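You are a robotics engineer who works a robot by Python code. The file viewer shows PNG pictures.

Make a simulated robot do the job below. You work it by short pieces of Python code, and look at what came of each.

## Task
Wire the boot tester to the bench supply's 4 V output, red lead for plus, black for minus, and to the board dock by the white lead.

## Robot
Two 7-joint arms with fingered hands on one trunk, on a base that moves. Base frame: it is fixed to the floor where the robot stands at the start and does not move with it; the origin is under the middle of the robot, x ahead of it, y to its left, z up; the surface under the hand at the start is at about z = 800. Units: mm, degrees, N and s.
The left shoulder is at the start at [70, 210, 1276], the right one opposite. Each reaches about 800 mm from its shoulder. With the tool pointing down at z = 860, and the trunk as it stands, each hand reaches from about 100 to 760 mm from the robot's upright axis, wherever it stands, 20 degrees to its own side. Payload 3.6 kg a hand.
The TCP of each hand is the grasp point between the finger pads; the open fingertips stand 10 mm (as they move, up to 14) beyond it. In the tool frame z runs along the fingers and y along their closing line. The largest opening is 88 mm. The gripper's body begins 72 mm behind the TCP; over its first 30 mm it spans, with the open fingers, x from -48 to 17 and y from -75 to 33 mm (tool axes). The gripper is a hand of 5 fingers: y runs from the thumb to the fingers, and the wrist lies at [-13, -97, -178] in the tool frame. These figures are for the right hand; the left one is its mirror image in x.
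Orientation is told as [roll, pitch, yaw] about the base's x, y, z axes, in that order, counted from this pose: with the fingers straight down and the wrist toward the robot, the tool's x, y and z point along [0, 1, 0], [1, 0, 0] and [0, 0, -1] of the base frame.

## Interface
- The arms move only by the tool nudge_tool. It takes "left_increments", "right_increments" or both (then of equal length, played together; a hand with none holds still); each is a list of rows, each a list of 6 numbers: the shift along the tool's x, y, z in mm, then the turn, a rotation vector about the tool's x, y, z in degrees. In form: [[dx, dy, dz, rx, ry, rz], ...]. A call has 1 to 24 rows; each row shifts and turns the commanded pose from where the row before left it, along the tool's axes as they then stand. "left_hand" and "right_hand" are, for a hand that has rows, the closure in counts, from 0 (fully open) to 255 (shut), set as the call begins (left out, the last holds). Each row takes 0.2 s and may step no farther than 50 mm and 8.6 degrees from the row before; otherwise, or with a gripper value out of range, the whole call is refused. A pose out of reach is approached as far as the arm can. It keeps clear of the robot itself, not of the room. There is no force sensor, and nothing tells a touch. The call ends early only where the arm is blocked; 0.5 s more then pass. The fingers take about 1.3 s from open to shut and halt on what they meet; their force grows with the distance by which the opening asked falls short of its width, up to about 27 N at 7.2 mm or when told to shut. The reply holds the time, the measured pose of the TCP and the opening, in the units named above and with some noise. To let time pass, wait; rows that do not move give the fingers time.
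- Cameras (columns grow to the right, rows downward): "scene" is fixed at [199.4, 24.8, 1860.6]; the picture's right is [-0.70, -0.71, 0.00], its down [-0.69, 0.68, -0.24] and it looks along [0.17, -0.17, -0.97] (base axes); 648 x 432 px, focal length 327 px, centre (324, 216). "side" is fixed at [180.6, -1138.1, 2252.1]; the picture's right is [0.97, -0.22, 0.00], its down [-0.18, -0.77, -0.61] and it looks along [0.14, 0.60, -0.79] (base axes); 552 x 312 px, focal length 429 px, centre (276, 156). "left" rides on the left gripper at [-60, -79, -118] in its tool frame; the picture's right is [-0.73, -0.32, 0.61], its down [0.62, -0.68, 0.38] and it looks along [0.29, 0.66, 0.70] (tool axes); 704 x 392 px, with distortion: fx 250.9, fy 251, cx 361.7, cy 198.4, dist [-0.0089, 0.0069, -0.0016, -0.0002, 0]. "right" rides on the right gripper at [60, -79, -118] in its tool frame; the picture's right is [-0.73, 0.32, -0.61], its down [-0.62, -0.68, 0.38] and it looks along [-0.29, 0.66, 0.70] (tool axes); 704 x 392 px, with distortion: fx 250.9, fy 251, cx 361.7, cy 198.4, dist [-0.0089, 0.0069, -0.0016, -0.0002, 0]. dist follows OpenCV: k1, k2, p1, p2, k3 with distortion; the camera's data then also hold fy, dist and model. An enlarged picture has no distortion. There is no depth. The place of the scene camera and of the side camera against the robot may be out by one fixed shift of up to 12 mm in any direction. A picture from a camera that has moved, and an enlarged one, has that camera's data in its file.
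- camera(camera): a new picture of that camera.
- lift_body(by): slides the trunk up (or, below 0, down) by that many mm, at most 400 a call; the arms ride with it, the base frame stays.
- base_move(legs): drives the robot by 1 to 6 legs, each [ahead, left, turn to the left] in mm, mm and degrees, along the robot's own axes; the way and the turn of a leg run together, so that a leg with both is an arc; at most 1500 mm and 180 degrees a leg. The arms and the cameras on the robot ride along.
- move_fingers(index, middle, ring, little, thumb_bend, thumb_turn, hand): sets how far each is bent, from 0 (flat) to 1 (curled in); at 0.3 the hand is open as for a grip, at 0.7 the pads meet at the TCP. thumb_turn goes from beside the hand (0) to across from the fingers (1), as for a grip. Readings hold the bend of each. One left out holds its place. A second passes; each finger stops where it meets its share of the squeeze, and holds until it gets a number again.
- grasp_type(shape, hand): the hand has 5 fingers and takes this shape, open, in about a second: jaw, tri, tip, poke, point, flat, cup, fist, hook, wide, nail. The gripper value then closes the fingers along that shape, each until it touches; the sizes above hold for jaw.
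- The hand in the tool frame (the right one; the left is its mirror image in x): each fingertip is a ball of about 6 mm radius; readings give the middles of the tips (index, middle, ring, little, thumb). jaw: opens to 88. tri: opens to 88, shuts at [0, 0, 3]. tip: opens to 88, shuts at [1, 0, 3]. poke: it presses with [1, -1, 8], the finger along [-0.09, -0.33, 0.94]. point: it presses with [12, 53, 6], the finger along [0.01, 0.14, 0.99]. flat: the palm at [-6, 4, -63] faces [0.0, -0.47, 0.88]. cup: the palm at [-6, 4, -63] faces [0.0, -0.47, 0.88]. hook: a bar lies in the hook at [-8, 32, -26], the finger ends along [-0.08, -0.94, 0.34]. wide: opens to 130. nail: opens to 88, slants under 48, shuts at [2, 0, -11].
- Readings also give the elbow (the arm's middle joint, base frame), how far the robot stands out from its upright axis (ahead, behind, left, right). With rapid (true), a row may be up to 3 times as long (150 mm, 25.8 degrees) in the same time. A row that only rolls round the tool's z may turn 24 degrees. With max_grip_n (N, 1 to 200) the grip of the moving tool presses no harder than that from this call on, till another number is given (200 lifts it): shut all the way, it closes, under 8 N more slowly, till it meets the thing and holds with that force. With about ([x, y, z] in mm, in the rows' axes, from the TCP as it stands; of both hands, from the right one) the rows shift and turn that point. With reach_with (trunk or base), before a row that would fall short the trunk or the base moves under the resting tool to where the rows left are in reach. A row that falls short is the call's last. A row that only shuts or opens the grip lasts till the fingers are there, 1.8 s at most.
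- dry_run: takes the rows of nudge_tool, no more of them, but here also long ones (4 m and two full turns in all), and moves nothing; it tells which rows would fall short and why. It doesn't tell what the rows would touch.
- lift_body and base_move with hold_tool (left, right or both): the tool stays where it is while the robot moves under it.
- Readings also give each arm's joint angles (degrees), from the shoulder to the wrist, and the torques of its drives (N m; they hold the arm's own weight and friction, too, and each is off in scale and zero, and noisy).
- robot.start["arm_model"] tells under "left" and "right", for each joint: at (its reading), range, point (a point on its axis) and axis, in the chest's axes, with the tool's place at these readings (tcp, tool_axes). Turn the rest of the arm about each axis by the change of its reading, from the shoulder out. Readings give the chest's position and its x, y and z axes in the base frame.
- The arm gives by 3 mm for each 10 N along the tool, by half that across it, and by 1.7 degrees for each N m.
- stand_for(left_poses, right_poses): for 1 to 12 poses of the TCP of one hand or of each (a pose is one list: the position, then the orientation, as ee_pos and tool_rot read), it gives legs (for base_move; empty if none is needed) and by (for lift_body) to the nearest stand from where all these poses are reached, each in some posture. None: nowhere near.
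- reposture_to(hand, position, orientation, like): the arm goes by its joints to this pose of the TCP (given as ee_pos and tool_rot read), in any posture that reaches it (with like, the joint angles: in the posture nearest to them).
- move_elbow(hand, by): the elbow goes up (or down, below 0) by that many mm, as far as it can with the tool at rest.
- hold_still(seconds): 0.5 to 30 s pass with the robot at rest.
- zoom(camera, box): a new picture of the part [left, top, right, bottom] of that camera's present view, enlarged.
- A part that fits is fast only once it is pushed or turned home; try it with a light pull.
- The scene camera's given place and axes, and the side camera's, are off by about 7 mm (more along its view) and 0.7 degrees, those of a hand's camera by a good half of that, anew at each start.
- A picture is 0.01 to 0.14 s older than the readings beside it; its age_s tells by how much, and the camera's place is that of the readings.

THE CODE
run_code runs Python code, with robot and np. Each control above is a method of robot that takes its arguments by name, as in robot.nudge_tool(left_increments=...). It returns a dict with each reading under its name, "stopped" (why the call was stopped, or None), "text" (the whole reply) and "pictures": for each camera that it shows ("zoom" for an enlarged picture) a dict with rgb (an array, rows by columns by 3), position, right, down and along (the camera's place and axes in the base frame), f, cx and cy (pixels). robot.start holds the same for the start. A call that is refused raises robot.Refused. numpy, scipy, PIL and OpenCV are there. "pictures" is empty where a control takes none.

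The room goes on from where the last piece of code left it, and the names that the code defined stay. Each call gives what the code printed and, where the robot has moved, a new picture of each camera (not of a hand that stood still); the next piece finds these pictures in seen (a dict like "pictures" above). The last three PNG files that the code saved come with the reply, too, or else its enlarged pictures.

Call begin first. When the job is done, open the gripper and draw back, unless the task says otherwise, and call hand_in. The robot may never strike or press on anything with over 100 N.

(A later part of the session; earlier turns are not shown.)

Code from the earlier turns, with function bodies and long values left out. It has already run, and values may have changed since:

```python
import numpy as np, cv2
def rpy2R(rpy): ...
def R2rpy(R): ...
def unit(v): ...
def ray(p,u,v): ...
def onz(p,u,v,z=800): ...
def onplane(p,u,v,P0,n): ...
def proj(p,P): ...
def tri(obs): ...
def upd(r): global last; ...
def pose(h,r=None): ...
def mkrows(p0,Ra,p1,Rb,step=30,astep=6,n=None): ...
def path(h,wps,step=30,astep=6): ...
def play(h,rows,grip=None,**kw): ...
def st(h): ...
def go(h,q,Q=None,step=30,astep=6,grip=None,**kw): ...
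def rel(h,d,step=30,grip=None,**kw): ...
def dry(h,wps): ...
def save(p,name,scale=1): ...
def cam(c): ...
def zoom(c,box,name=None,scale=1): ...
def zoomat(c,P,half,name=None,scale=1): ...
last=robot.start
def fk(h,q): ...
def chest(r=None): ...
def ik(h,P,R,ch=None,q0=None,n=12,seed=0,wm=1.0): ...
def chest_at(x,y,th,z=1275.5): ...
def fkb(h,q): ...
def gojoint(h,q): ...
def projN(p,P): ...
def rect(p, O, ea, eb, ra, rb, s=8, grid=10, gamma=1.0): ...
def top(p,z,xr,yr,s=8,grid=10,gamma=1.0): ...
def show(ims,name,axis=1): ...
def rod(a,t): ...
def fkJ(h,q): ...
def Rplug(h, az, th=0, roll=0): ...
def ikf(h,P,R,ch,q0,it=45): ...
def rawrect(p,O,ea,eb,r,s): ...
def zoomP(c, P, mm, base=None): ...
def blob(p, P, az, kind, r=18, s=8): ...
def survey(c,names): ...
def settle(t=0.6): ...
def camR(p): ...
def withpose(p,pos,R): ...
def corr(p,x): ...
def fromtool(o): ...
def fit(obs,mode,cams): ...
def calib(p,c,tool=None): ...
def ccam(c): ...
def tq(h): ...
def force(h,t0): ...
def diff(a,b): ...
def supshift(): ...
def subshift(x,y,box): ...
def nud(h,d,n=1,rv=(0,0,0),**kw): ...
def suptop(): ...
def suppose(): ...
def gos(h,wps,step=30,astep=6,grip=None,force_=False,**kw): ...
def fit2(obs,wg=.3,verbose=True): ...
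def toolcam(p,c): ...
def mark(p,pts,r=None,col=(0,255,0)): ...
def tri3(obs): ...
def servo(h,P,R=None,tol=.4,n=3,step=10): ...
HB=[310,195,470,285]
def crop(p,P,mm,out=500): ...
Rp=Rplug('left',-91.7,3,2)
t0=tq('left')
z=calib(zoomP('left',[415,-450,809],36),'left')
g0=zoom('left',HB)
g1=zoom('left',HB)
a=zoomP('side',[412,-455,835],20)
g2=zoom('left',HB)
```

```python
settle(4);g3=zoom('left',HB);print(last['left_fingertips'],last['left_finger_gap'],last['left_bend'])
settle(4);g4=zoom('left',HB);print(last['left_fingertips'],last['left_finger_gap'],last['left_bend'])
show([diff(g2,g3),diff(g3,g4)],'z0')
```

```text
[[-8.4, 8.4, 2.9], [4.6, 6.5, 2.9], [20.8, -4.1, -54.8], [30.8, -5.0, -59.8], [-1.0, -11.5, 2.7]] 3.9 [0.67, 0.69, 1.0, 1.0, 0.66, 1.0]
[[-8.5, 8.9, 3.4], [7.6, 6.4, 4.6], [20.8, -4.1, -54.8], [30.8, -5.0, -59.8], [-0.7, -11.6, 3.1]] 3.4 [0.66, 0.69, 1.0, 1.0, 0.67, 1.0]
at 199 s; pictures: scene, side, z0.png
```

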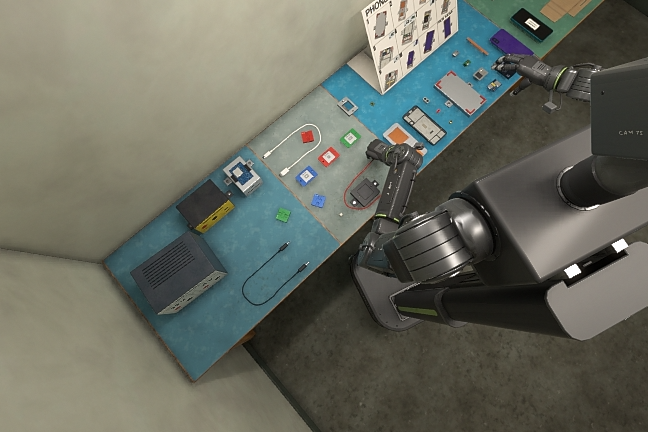

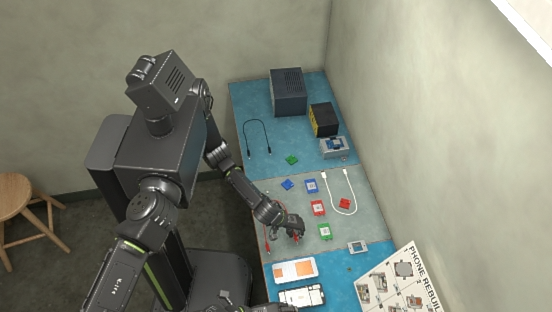

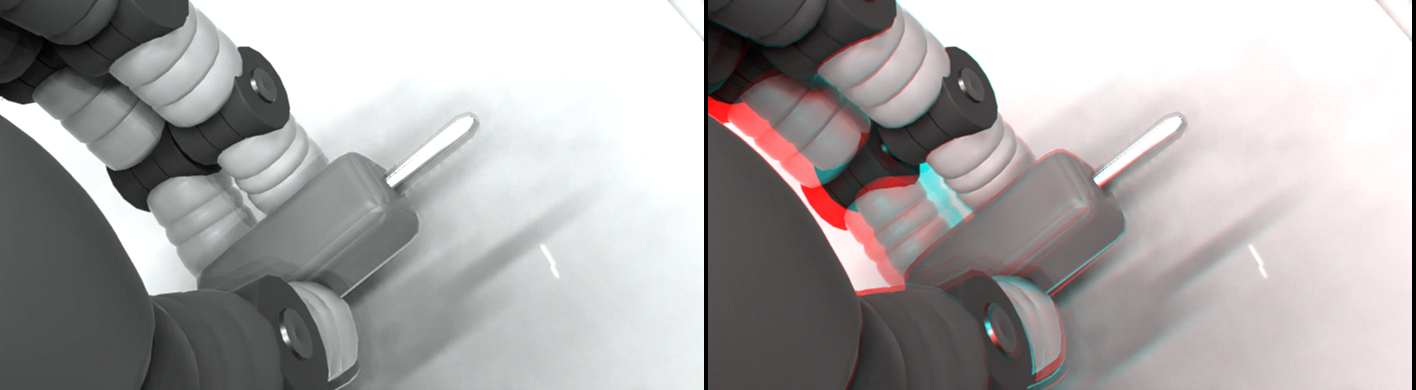

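```python
play('left',[[0]*6]*3,grip=255,max_grip_n=8);settle(2);g5=zoom('left',HB);print(last['left_fingertips'],last['left_finger_gap'],last['left_bend'])
settle(6);g6=zoom('left',HB);print(last['left_fingertips'],last['left_finger_gap'],last['left_bend'])
show([diff(g4,g5),diff(g5,g6)],'z0')
```

```text
[[-6.7, 9.4, 3.6], [7.8, 6.9, 4.2], [20.8, -4.1, -54.8], [30.8, -5.0, -59.8], [0.3, -10.9, 2.9]] 3.9 [0.67, 0.69, 1.0, 1.0, 0.66, 1.0]
[[-7.1, 8.0, 2.2], [8.1, 5.8, 4.2], [20.8, -4.1, -54.8], [30.8, -5.0, -59.8], [1.4, -12.4, 3.7]] 4.0 [0.68, 0.69, 1.0, 1.0, 0.66, 1.0]
at 208 s; pictures: scene, side, z0.png
```

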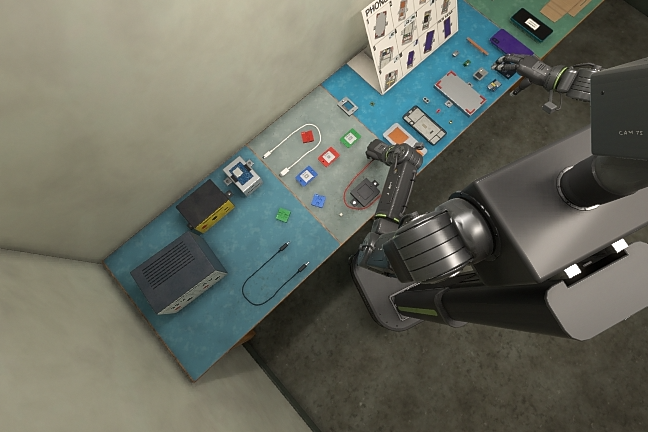

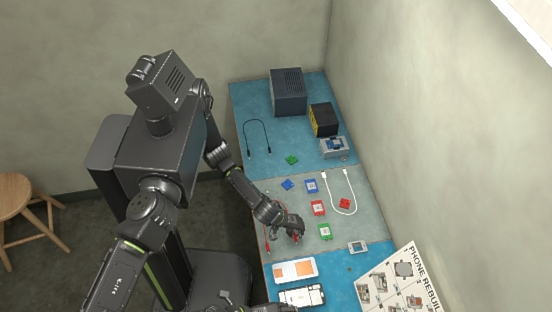

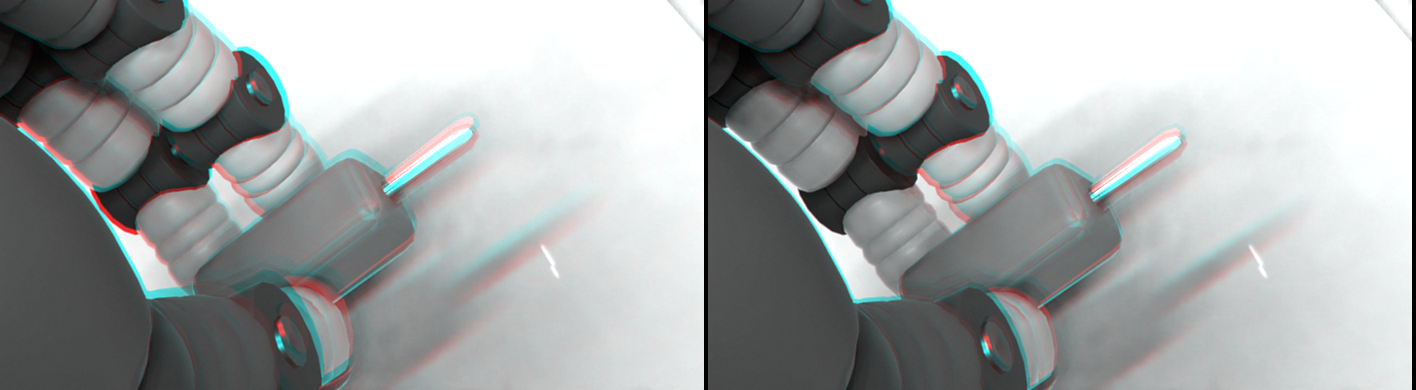

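```python
def pintrack(gs,box=(385,95,500,205)):
    return np.array([subshift(g,gs[0],box)[:2] for g in gs]).round(1).tolist()
def tipuv(g):
    # farthest point of the grey pin along its direction, by edges
    return None
nud('left',[0,0,-24.5],5);settle(.5)
play('left',[[0]*6]*3,grip=185,max_grip_n=200);settle(.8);print(last['left_ee_pos'],force('left',t0))
z=calib(zoomP('left',[415,-450,807],36),'left')
play('left',[[0]*6]*3,grip=232);settle(.8);print(last['left_fingertips'],last['left_finger_gap'],last['left_bend'])
nud('left',[0,0,25],5);gs=[zoom('left',HB)]
for i in range(3):
    settle(4);gs.append(zoom('left',HB));print(last['left_fingertips'],last['left_finger_gap'],last['left_bend'])
show([np.vstack([z['rgb'],diff(gs[0],gs[1])]),np.vstack([diff(gs[1],gs[2]),diff(gs[2],gs[3])])],'z0')
```

```text
[415.0, -443.3, 811.2] [ 1.08 -0.3  -1.39]
[[-6.4, 8.9, 3.1], [6.6, 9.1, 3.1], [20.9, -4.7, -53.9], [29.6, -6.1, -58.9], [0.3, -12.5, 1.8]] 9.3 [0.67, 0.67, 1.0, 1.0, 0.65, 1.0]
[[-6.4, 8.9, 3.1], [7.7, 8.1, 4.1], [20.4, -5.0, -51.0], [31.4, -6.0, -56.2], [-0.3, -11.8, 3.1]] 8.4 [0.67, 0.67, 0.99, 1.0, 0.65, 1.0]
[[-6.4, 8.9, 3.1], [7.7, 8.6, 3.1], [20.9, -5.2, -49.3], [30.4, -5.9, -54.3], [0.7, -13.3, 2.3]] 9.8 [0.67, 0.67, 0.98, 0.99, 0.64, 1.0]
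[[-6.4, 8.9, 3.1], [6.8, 8.8, 3.8], [20.9, -5.8, -51.5], [30.7, -6.0, -55.6], [0.3, -12.5, 3.2]] 6.9 [0.67, 0.67, 0.99, 1.0, 0.66, 1.0]
at 228 s; pictures: scene, side, z0.png
```

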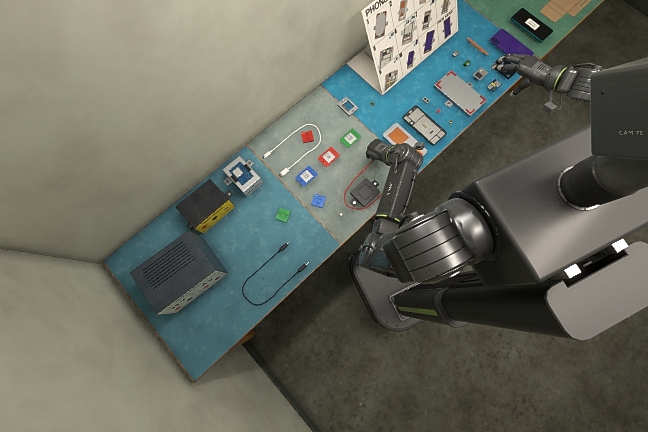

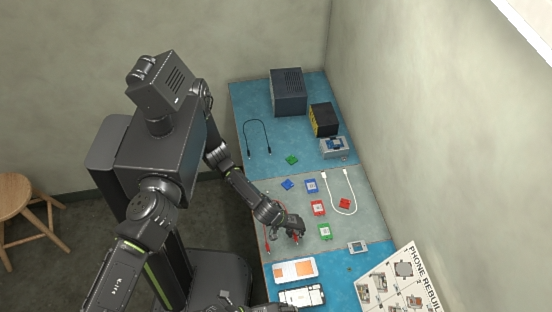

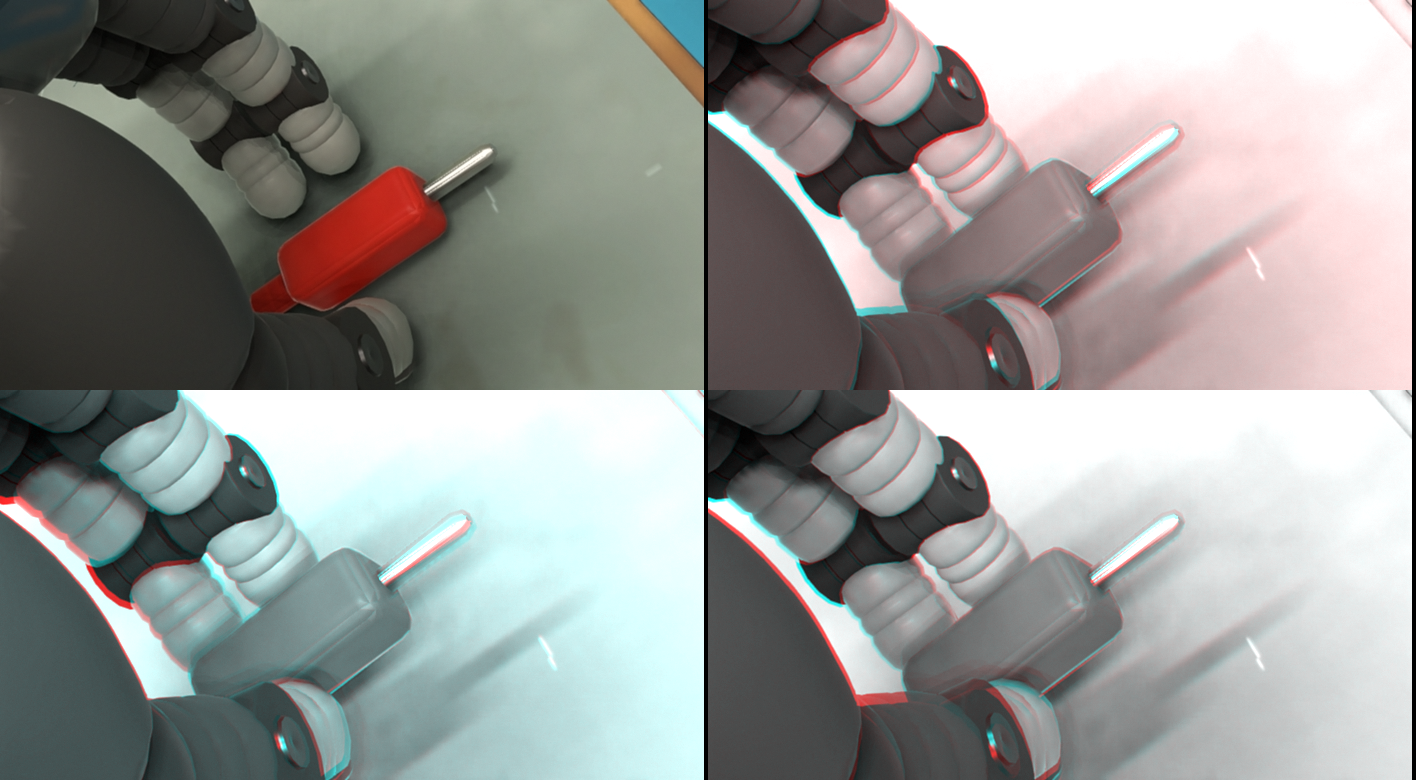

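```python
wps=[([415,-420,920],[-5,0,0]),([400,-360,1000],[-5,-15,0]),([350,-280,1040],[-5,-25,10]),([335,-150,1040],[-5,-25,30]),([335,-30,1040],[-5,-25,45]),([345,70,1030],[-5,-25,60]),([450,90,950],[-5,-25,75]),([540,110,870],Rplug('left',-1.5,3,30))]
for b in [(7,-343,-18.5,1400),(-120,-343,-18.5,1400),(-180,-300,-18.5,1345)]:
    ch=chest_at(*b);print(b);q=last['left_joint angles']
    for P,R in wps:
        o=ikf('left',P,rpy2R(R) if np.shape(R)==(3,) else R,ch,q);q=o[1];print('  ',P,round(o[0]),o[1].round())
```

```text
(7, -343, -18.5, 1400)
   [415, -420, 920] 15 [ -9.  -4. -26. 102. -31. -66.  48.]
   [400, -360, 1000] 19 [-24.   0. -25. 125. -41. -60.  46.]
   [350, -280, 1040] 7 [-42.   7. -26. 137. -63. -57.  65.]
   [335, -150, 1040] 2 [-54.   7. -10. 142. -62. -59.  79.]
   [335, -30, 1040] 3 [-55.  -4.  16. 141. -45. -51.  74.]
   [345, 70, 1030] 11 [-45.  -2.  32. 133. -33. -56.  71.]
   [450, 90, 950] 22 [-12.  -1.  35. 101. -51. -59.  76.]
   [540, 110, 870] 26 [  28.    3.   65.   44. -110.  -50.  111.]
(-120, -343, -18.5, 1400)
   [415, -420, 920] 17 [ 14.   3. -26.  82. -15. -64.  51.]
   [400, -360, 1000] 20 [ -2.   3. -17. 109. -26. -61.  41.]
   [350, -280, 1040] 17 [-20.   4. -13. 127. -41. -57.  49.]
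   [335, -150, 1040] 12 [-27.   1.   2. 132. -42. -59.  55.]
   [335, -30, 1040] 15 [-26.   1.  20. 129. -35. -60.  56.]
   [345, 70, 1030] 21 [-16.   1.  35. 118. -34. -60.  54.]
   [450, 90, 950] 26 [ 13.   3.  40.  76. -63. -53.  75.]
   [540, 110, 870] -182 [ 32.  16.  47.  28. -95. -59. 112.]
(-180, -300, -18.5, 1345)
   [415, -420, 920] 12 [ 32.   6. -38.  71.  -4. -69.  58.]
   [400, -360, 1000] 13 [ 12.  -3. -15. 101. -24. -68.  35.]
   [350, -280, 1040] 15 [ -4.  -4. -12. 122. -38. -66.  37.]
   [335, -150, 1040] 13 [-10.  -7.   2. 129. -43. -68.  40.]
   [335, -30, 1040] 14 [ -7.  -6.  20. 129. -39. -67.  39.]
   [345, 70, 1030] 16 [  3.  -6.  35. 119. -41. -65.  40.]
   [450, 90, 950] 22 [ 27.  -1.  42.  73. -72. -56.  70.]
   [540, 110, 870] -187 [  41.   13.   49.   28. -100.  -63.  107.]
at 228 s; pictures: none, as the robot has not moved
```

```python
g_ref=zoom('left',HB)
nud('left',[0,5,35],5)
r=upd(robot.base_move(legs=[[-109,-36,0]],hold_tool='left'));print(r['robot x, y, heading']);st('left')
r=upd(robot.lift_body(by=50));print(r['chest position']);st('left')
gos('left',[([412,-410,950],[-5,-6,0])],step=15,astep=4);settle()
g1=zoom('left',HB);a=zoom('side',[230,130,370,280]);print(last['left_fingertips'])
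show([diff(g_ref,g1),a],'z0')
```

```text
[-115.0, -338.6, -18.2]
left pos [414.9, -438.9, 870.3] rot [-2.5, -2.0, -1.5] gap 6.8 q [17.7, 7.2, -38.6, 82.7, -15.0, -68.2, 60.0] elb [136.3, -178.1, 1059.0] t 233.7
[-111.5, -341.4, 1395.3]
left pos [412.8, -440.1, 919.8] rot [-2.5, -2.0, -1.5] gap 8.6 q [17.7, 7.1, -38.6, 82.5, -15.1, -68.0, 60.0] elb [132.7, -180.9, 1111.5] t 235.1
left pos [411.5, -408.0, 949.6] rot [-5.1, -6.1, 0.1] gap 8.3 q [12.8, 12.3, -36.3, 94.5, -16.1, -69.5, 60.8] elb [122.5, -139.1, 1107.1] t 236.8
[[-8.0, 10.0, 2.7], [7.4, 8.5, 3.8], [21.0, -4.1, -49.8], [31.2, -5.5, -55.6], [0.1, -13.7, 3.2]]
at 237 s; pictures: scene, right, left, side, z0.png
```

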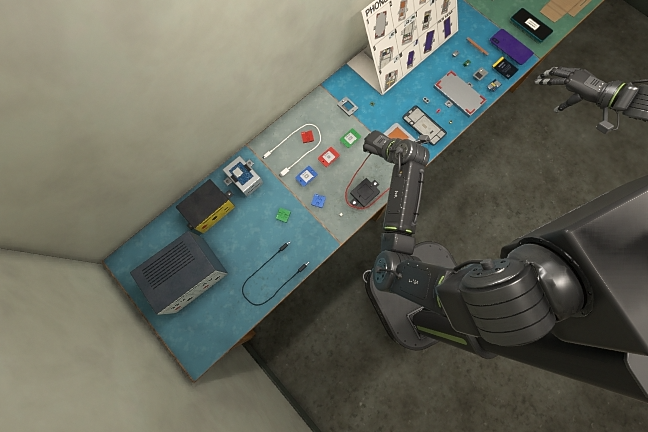

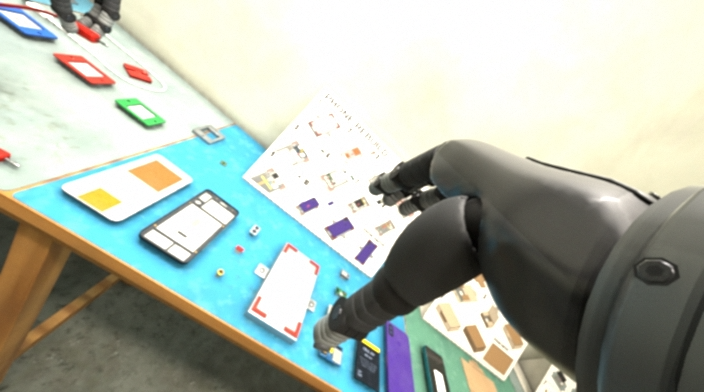

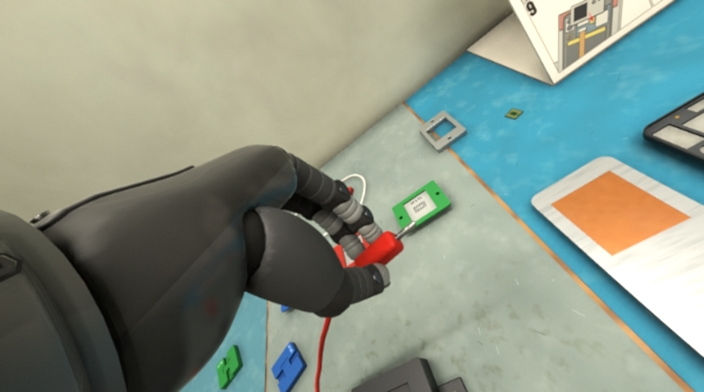

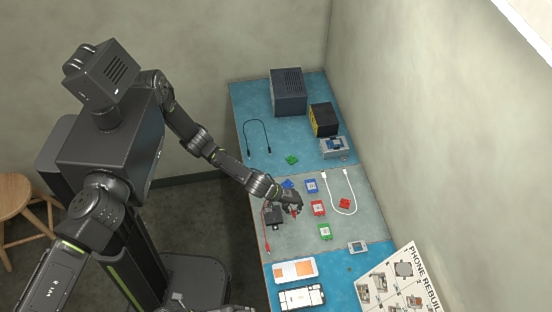

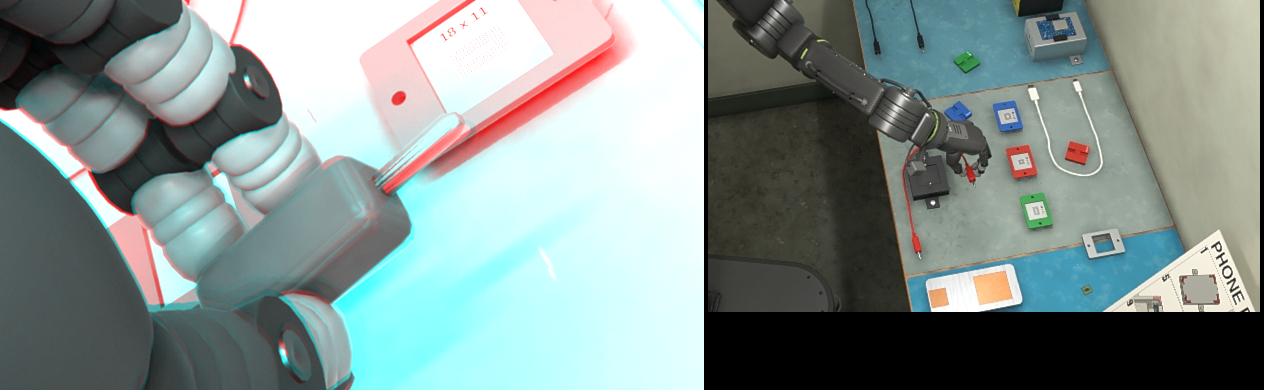

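```python
gos('left',[([410,-350,1020],[-5,-15,20]),([410,-250,1045],[-5,-22,50])],step=15,astep=4);settle()
g1=zoom('left',HB);a=zoom('side',[220,120,360,280]);b=zoom('scene',[260,130,440,270]);print(last['left_fingertips'])
show([diff(g_ref,g1),a],'z0');save(b,'z1')
```

```text
DRY: left hand would fall short: row 13, 14, 15 (row 13: the arm would meet the robot's body; short by 6.0 mm and 2.0 degrees; no clear posture reaches the last pose from here; it does with the base -71.0 mm ahead and -71.0 to the left; it does with the tool turned by [-11.0, 10.0, -1.0] degrees about the base axes; with reach_with the robot looks for a place from which the rows are in reach)
[[-6.9, 8.7, 2.4], [7.4, 8.5, 3.8], [20.6, -5.1, -48.4], [30.8, -5.8, -54.1], [0.3, -12.0, 3.3]]
at 238 s; pictures: scene, side, z0.png, z1.png
```

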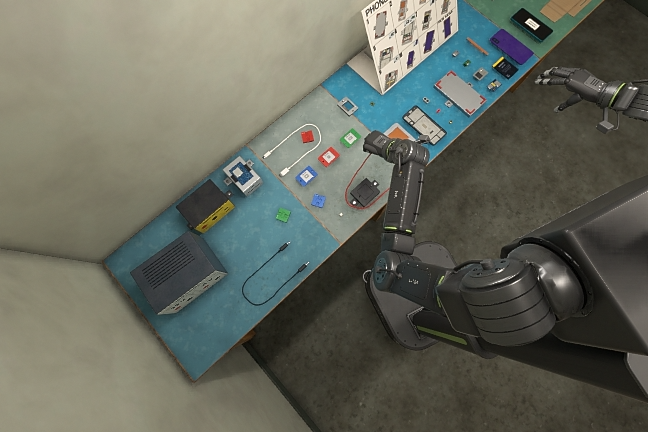

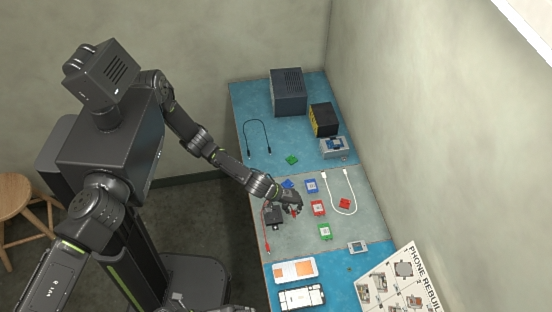

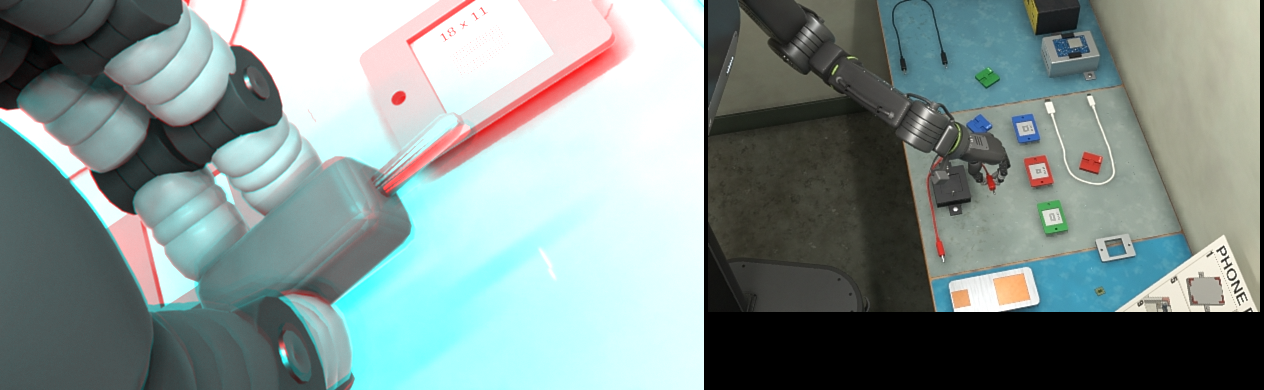

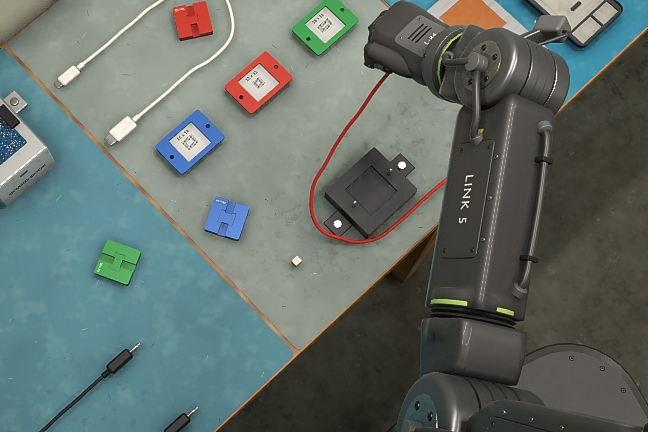

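```python
gos('left',[([400,-360,1020],[-10,-15,8]),([385,-290,1050],[-15,-20,18])],step=15,astep=4);settle()
g1=zoom('left',HB);a=zoom('side',[220,120,360,280]);b=zoom('scene',[260,130,440,270]);print(last['left_fingertips'])
show([diff(g_ref,g1),a],'z0');save(b,'z1')
```

```text
left pos [386.2, -288.3, 1050.5] rot [-14.9, -19.7, 17.7] gap 6.7 q [-10.2, 14.1, -17.8, 126.3, -30.5, -69.3, 62.5] elb [15.5, -89.0, 1092.4] t 241.2
[[-7.7, 10.0, 3.6], [7.4, 8.5, 3.8], [21.7, -4.3, -48.5], [30.4, -7.3, -53.0], [-0.4, -11.7, 2.8]]
at 242 s; pictures: scene, left, side, z0.png, z1.png
```

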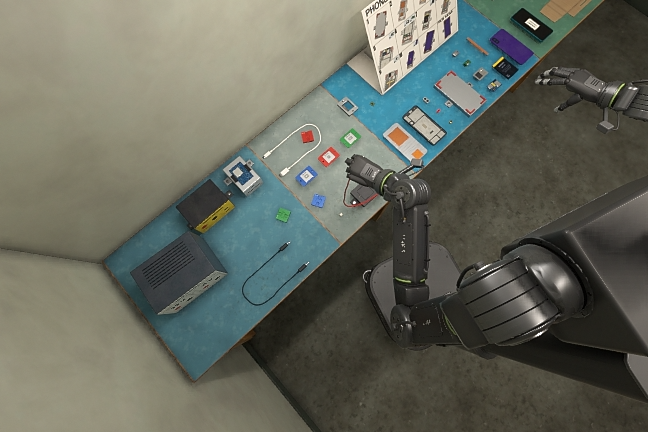

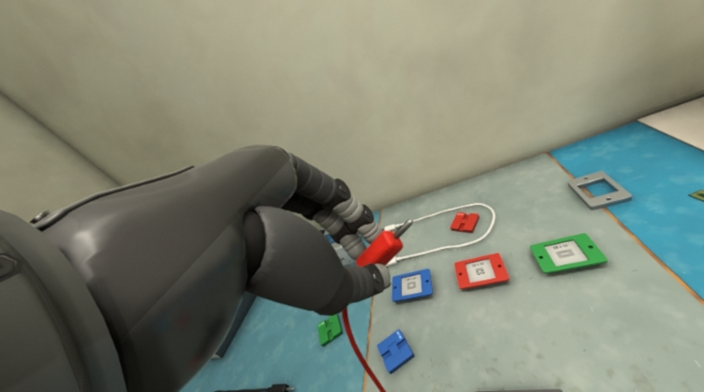

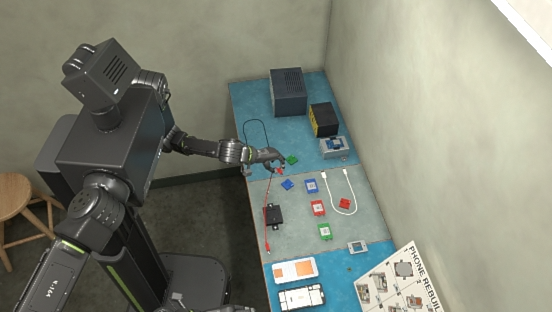

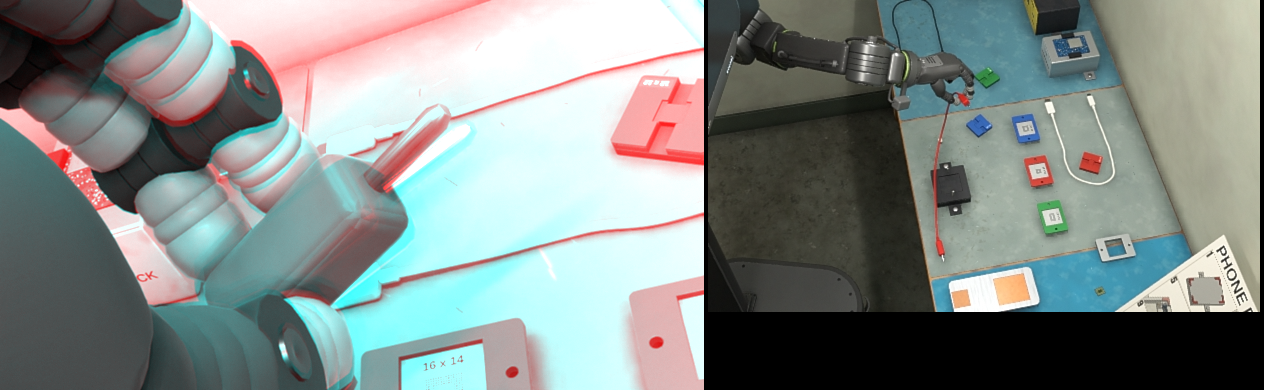

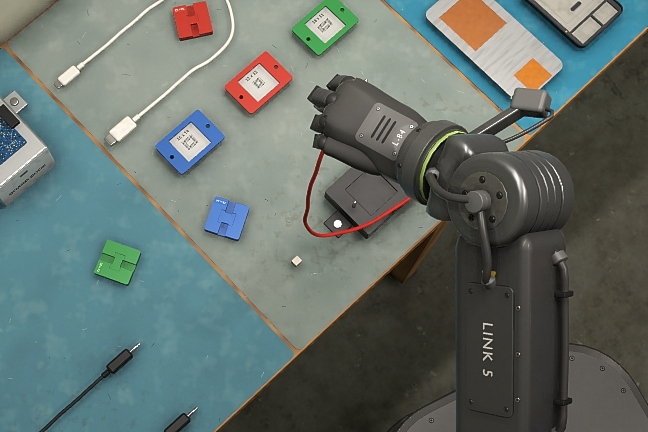

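```python
Rx=lambda a:rod(np.array([1.,0,0]),np.radians(a));Ry=lambda a:rod(np.array([0,1.,0]),np.radians(a));Rz=lambda a:rod(np.array([0,0,1.]),np.radians(a))
Rc=Rx(-10)@Rplug('left',-35,70)
print(R2rpy(Rc))
gos('left',[([370,-230,1090],Rc)],step=15,astep=5);settle()
g1=zoom('left',HB);a=zoom('side',[220,120,360,280]);b=zoom('scene',[260,130,440,270]);print(last['left_fingertips'])
show([diff(g_ref,g1),a],'z0');save(b,'z1')
```

```text
[-75.78   8.18  54.59]
left pos [368.3, -231.4, 1088.7] rot [-75.9, 8.0, 54.6] gap 7.1 q [-31.1, 12.1, -4.4, 130.1, -43.6, -38.4, 142.0] elb [-86.2, -61.8, 1124.1] t 245.5
[[-7.7, 10.0, 3.6], [7.4, 8.5, 3.8], [21.7, -4.3, -48.5], [30.4, -7.3, -53.0], [-0.4, -11.7, 2.8]]
at 246 s; pictures: scene, left, side, z0.png, z1.png
```

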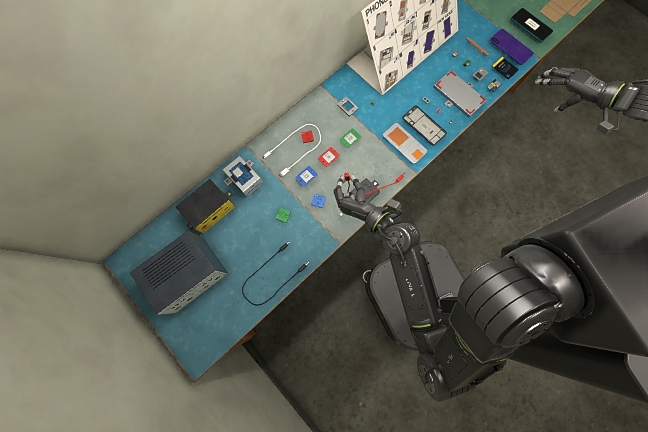

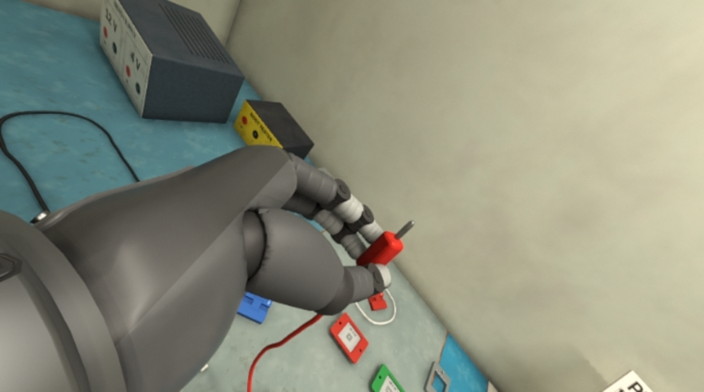

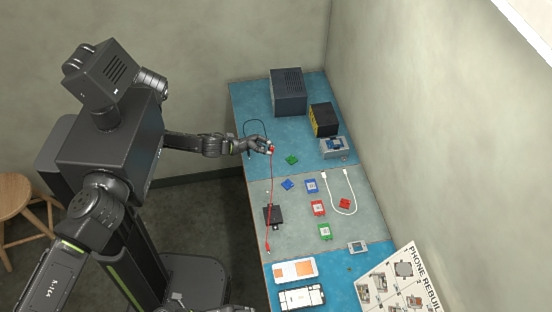

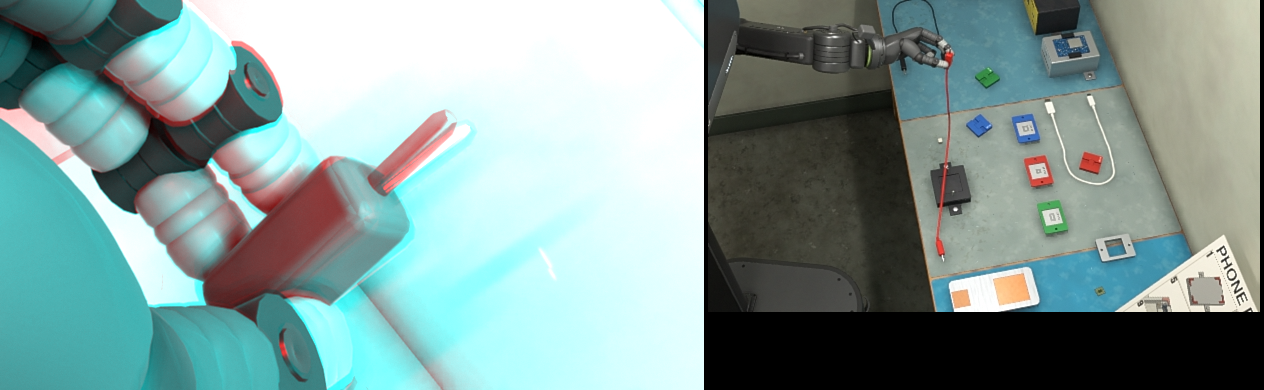

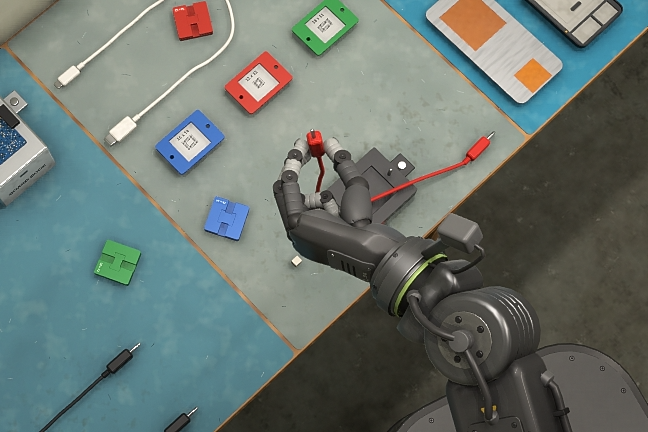

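```python
def bmove(dx,dy,dth=0,**kw):
    th=last['robot x, y, heading'][2];v=Rz(-th)@np.array([dx,dy,0.])
    legs=[[float(v[0]),float(v[1]),0.]]+([[0,0,float(dth)]] if dth else [])
    r=upd(robot.base_move(legs=legs,**kw));print('base',r['robot x, y, heading']);return r
Rc=Rplug('left',-45,85)
gos('left',[([420,-280,1160],Rc)],step=15,astep=5)
bmove(-85,-120);st('left')
gos('left',[([335,-420,1260],Rc)],step=12,astep=5);settle()
g1=zoom('left',HB);a=zoom('side',[200,100,380,290]);b=zoom('scene',[300,100,500,270]);print(last['left_fingertips'])
show([diff(g_ref,g1),a],'z0');save(b,'z1')
```

```text
left pos [423.4, -278.9, 1161.4] rot [-85.0, 0.1, 45.1] gap 7.1 q [-17.6, 17.4, -7.8, 128.0, -40.6, -34.7, 139.0] elb [-8.4, -60.2, 1102.2] t 248.1
base [-196.8, -457.7, -18.5]
left pos [335.4, -401.4, 1161.1] rot [-85.0, 0.0, 45.1] gap 7.1 q [-17.6, 17.1, -7.9, 128.0, -40.8, -34.6, 139.1] elb [-96.9, -177.2, 1105.4] t 250.0
left pos [335.2, -417.9, 1260.7] rot [-85.1, 0.0, 45.2] gap 7.1 q [-5.2, 22.0, -12.2, 140.7, -27.1, -56.9, 126.6] elb [-30.9, -177.3, 1107.4] t 252.4
[[-7.7, 10.0, 3.6], [7.4, 8.5, 3.8], [21.7, -4.3, -48.5], [30.4, -7.3, -53.0], [-0.4, -11.7, 2.8]]
at 253 s; pictures: scene, right, left, side, z0.png, z1.png
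```

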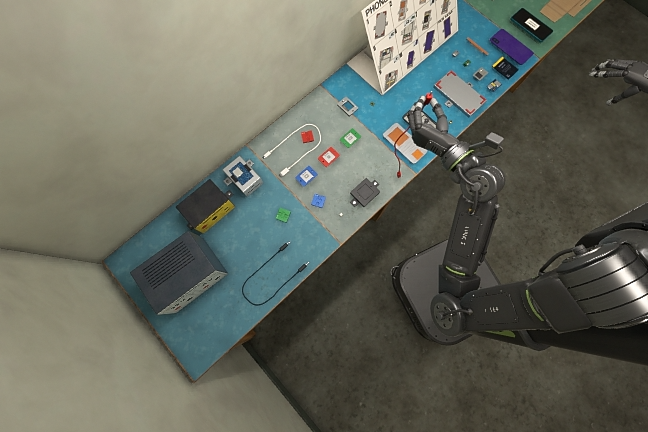

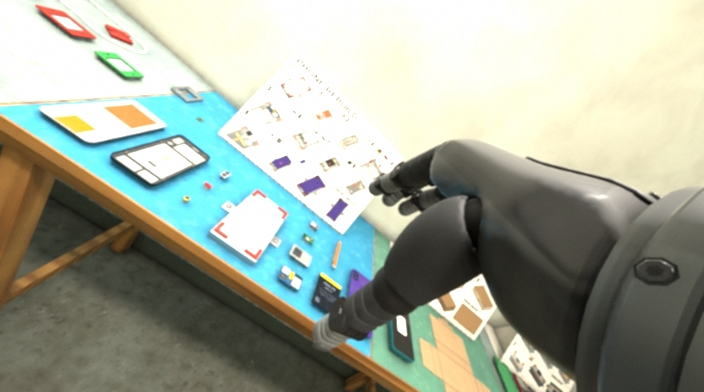

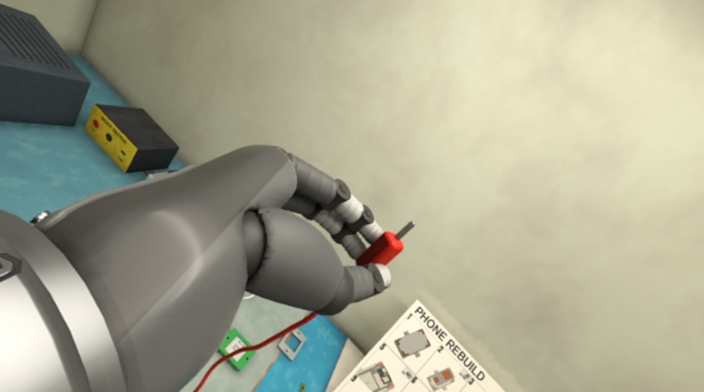

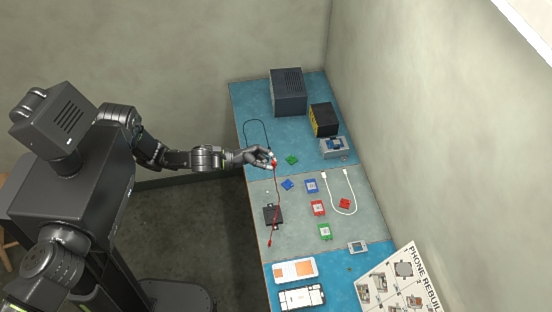

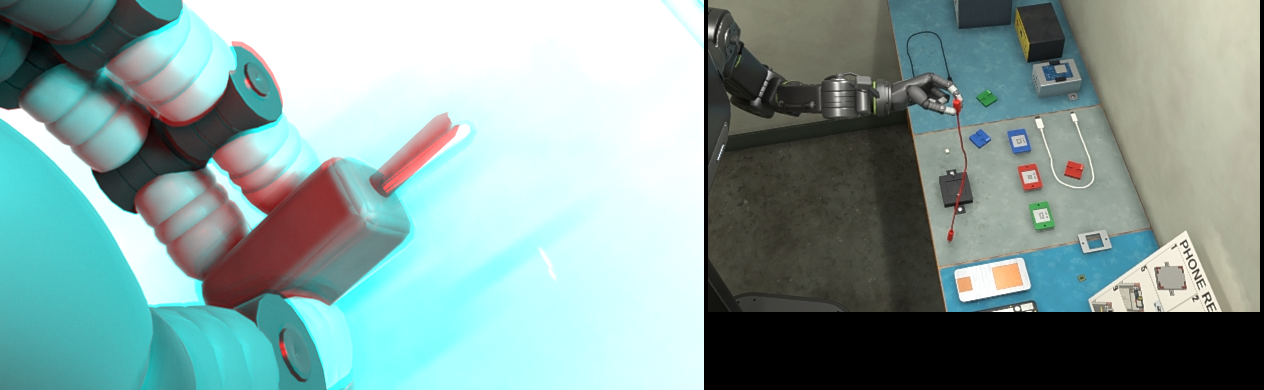

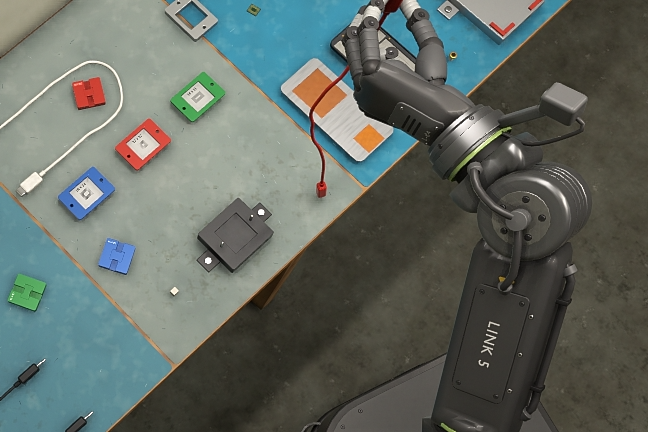

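```python
gos('left',[([370,-420,1335],Rc)],step=10,astep=5);settle(1)
bmove(0,300);settle(2);st('left')
a=zoom('side',[190,60,370,230]);b=zoom('scene',[220,130,420,300]);print(last['left_fingertips'])
save(a,'z0');save(b,'z1')
```

```text
left pos [371.6, -420.5, 1336.1] rot [-85.1, 0.0, 45.2] gap 7.1 q [13.0, 23.3, -10.8, 140.1, -14.1, -70.7, 118.6] elb [57.5, -200.3, 1124.0] t 255.3
base [-196.6, -158.3, -18.3]
left pos [370.2, -118.7, 1334.6] rot [-85.2, 0.1, 44.8] gap 7.1 q [12.8, 23.6, -10.6, 140.0, -13.4, -70.4, 118.6] elb [56.9, 104.1, 1124.0] t 260.8
[[-7.7, 10.0, 3.6], [7.4, 8.5, 3.8], [21.7, -4.3, -48.5], [30.4, -7.3, -53.0], [-0.4, -11.7, 2.8]]
at 261 s; pictures: scene, right, left, side, z0.png, z1.png
```

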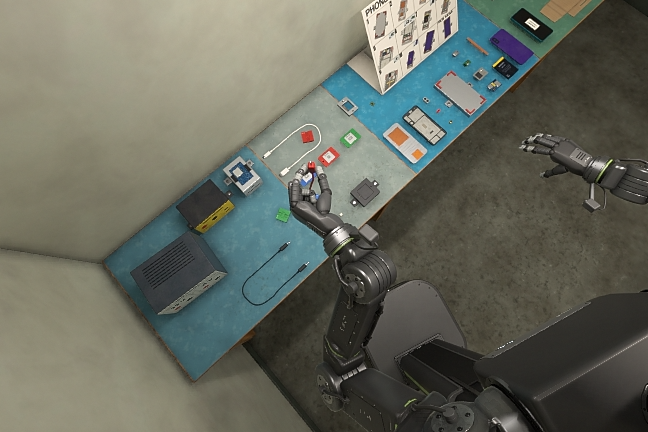

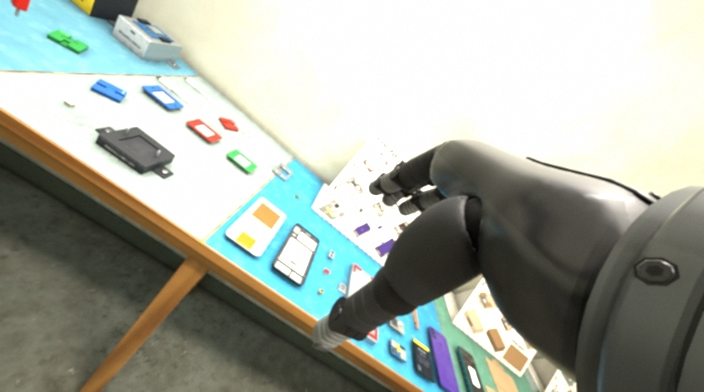

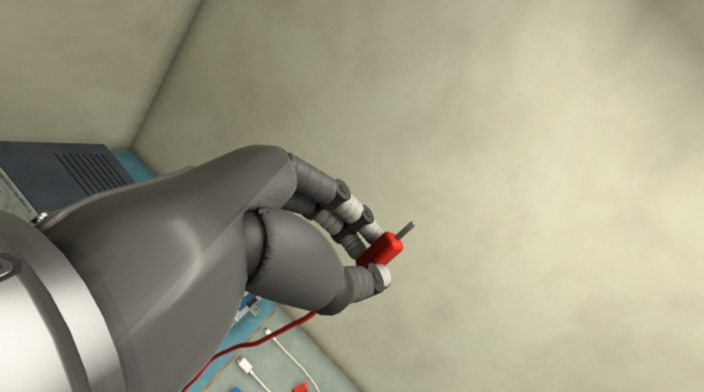

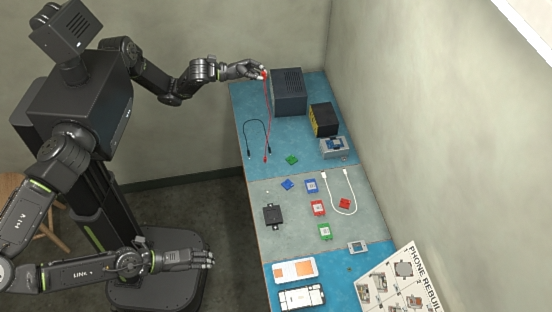

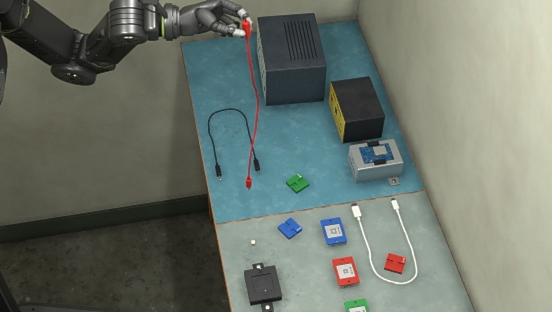

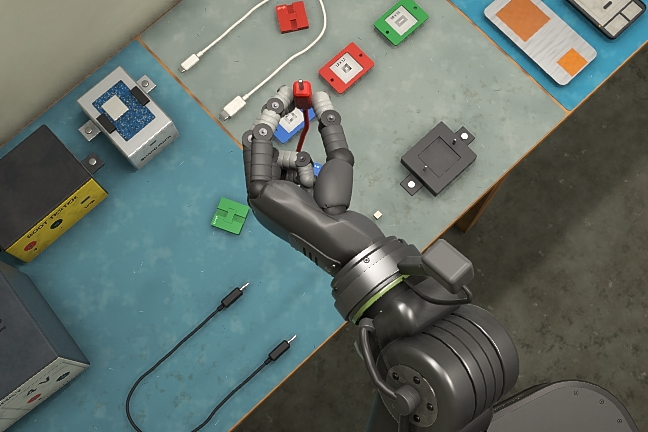

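```python
print(tri([(a,249,190),(ccam('right'),17,14)]))
gos('left',[([378,-122,1272],Rc),([385,-95,1245],Rc),([390,-50,1200],Rc),([395,-10,1140],Rplug('left',-35,75))],step=10,astep=5);settle()
a=zoom('side',[200,80,350,210]);b=zoom('scene',[210,160,380,310]);print(last['left_fingertips'])
save(a,'z0');save(b,'z1')
```

```text
(array([ 368.95, -118.39,  873.89]), array([0.19, 0.19]))
left pos [394.1, -8.5, 1138.9] rot [-74.8, -0.1, 55.0] gap 7.1 q [-12.4, 23.0, 1.3, 121.8, -26.0, -43.6, 129.0] elb [-58.9, 143.7, 1113.8] t 268.2
[[-7.7, 10.0, 3.6], [7.4, 8.5, 3.8], [21.7, -4.3, -48.5], [30.4, -7.3, -53.0], [-0.4, -11.7, 2.8]]
at 269 s; pictures: scene, left, side, z0.png, z1.png
```

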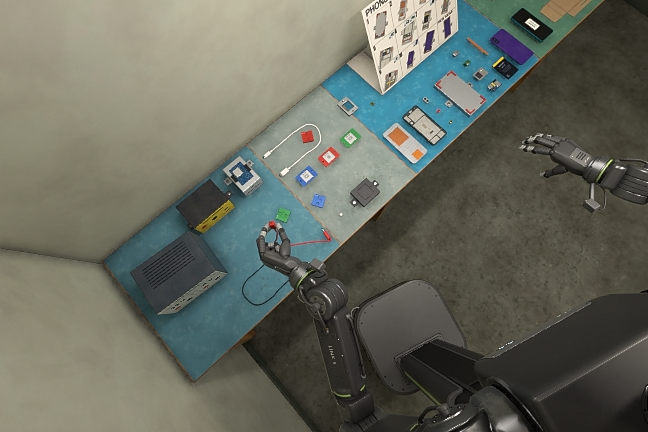

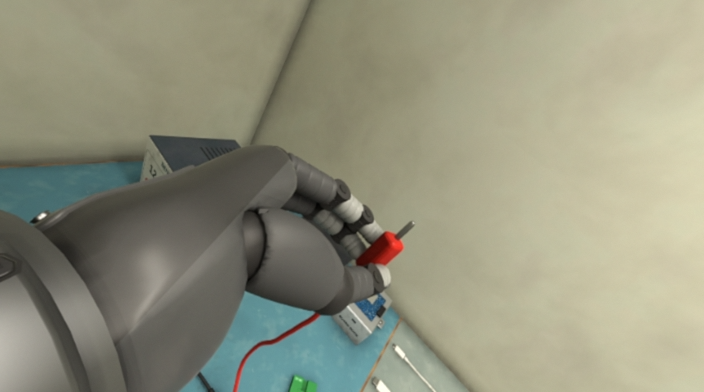

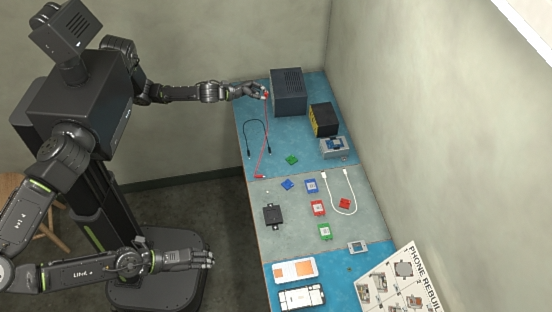

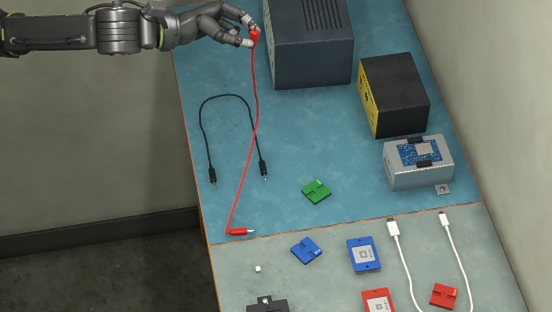

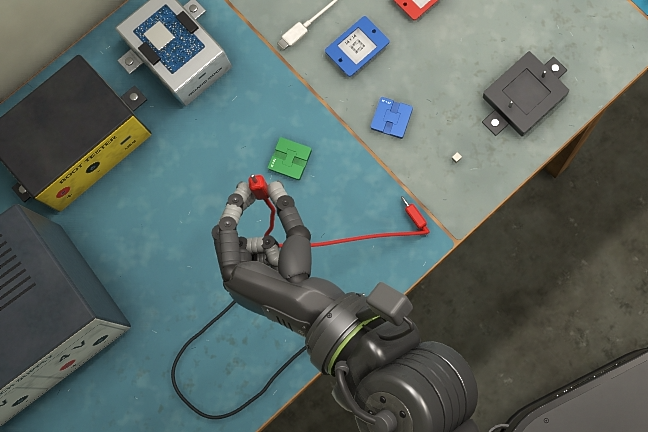

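```python
gos('left',[([470,50,1000],Rplug('left',-10,45))],step=15,astep=5)
bmove(190,-180,hold_tool='left');st('left');st('right')
print(last['left_fingertips'])
dry('left',[([530,80,830],Rplug('left',5,3,2))])
b=zoom('scene',[180,150,380,310],'z1')
```

```text
left pos [470.9, 48.8, 999.7] rot [-45.2, 0.1, 79.8] gap 7.1 q [11.5, 16.8, -3.9, 86.2, -31.2, -67.8, 123.7] elb [43.6, 72.8, 1112.3] t 271.7
base [-11.9, -337.0, -17.9]
left pos [470.8, 48.1, 1000.5] rot [-45.3, 0.1, 79.9] gap 7.0 q [-36.7, 25.5, 22.3, 115.8, -16.0, -53.7, 125.5] elb [35.7, 16.5, 1161.8] t 277.4
right pos [265.8, -779.2, 1100.5] rot [-0.1, -24.9, 1.5] gap 82.2 q [-65.3, 69.9, 32.2, 129.2, 15.4, -11.6, 48.6] elb [-166.4, -817.8, 1334.9] t 277.4
[[-7.7, 10.0, 3.6], [7.4, 8.5, 3.8], [21.7, -4.3, -48.5], [30.4, -7.3, -53.0], [-0.4, -11.7, 2.8]]
every row is in reach
left fingertips at the last pose, as now bent (base frame): [[538.0, 89.0, 828.0], [523.0, 87.0, 826.0], [508.0, 70.0, 877.0], [498.0, 67.0, 881.0], [532.0, 66.0, 826.0]]
at 277 s; pictures: scene, right, left, side, z1.png
```

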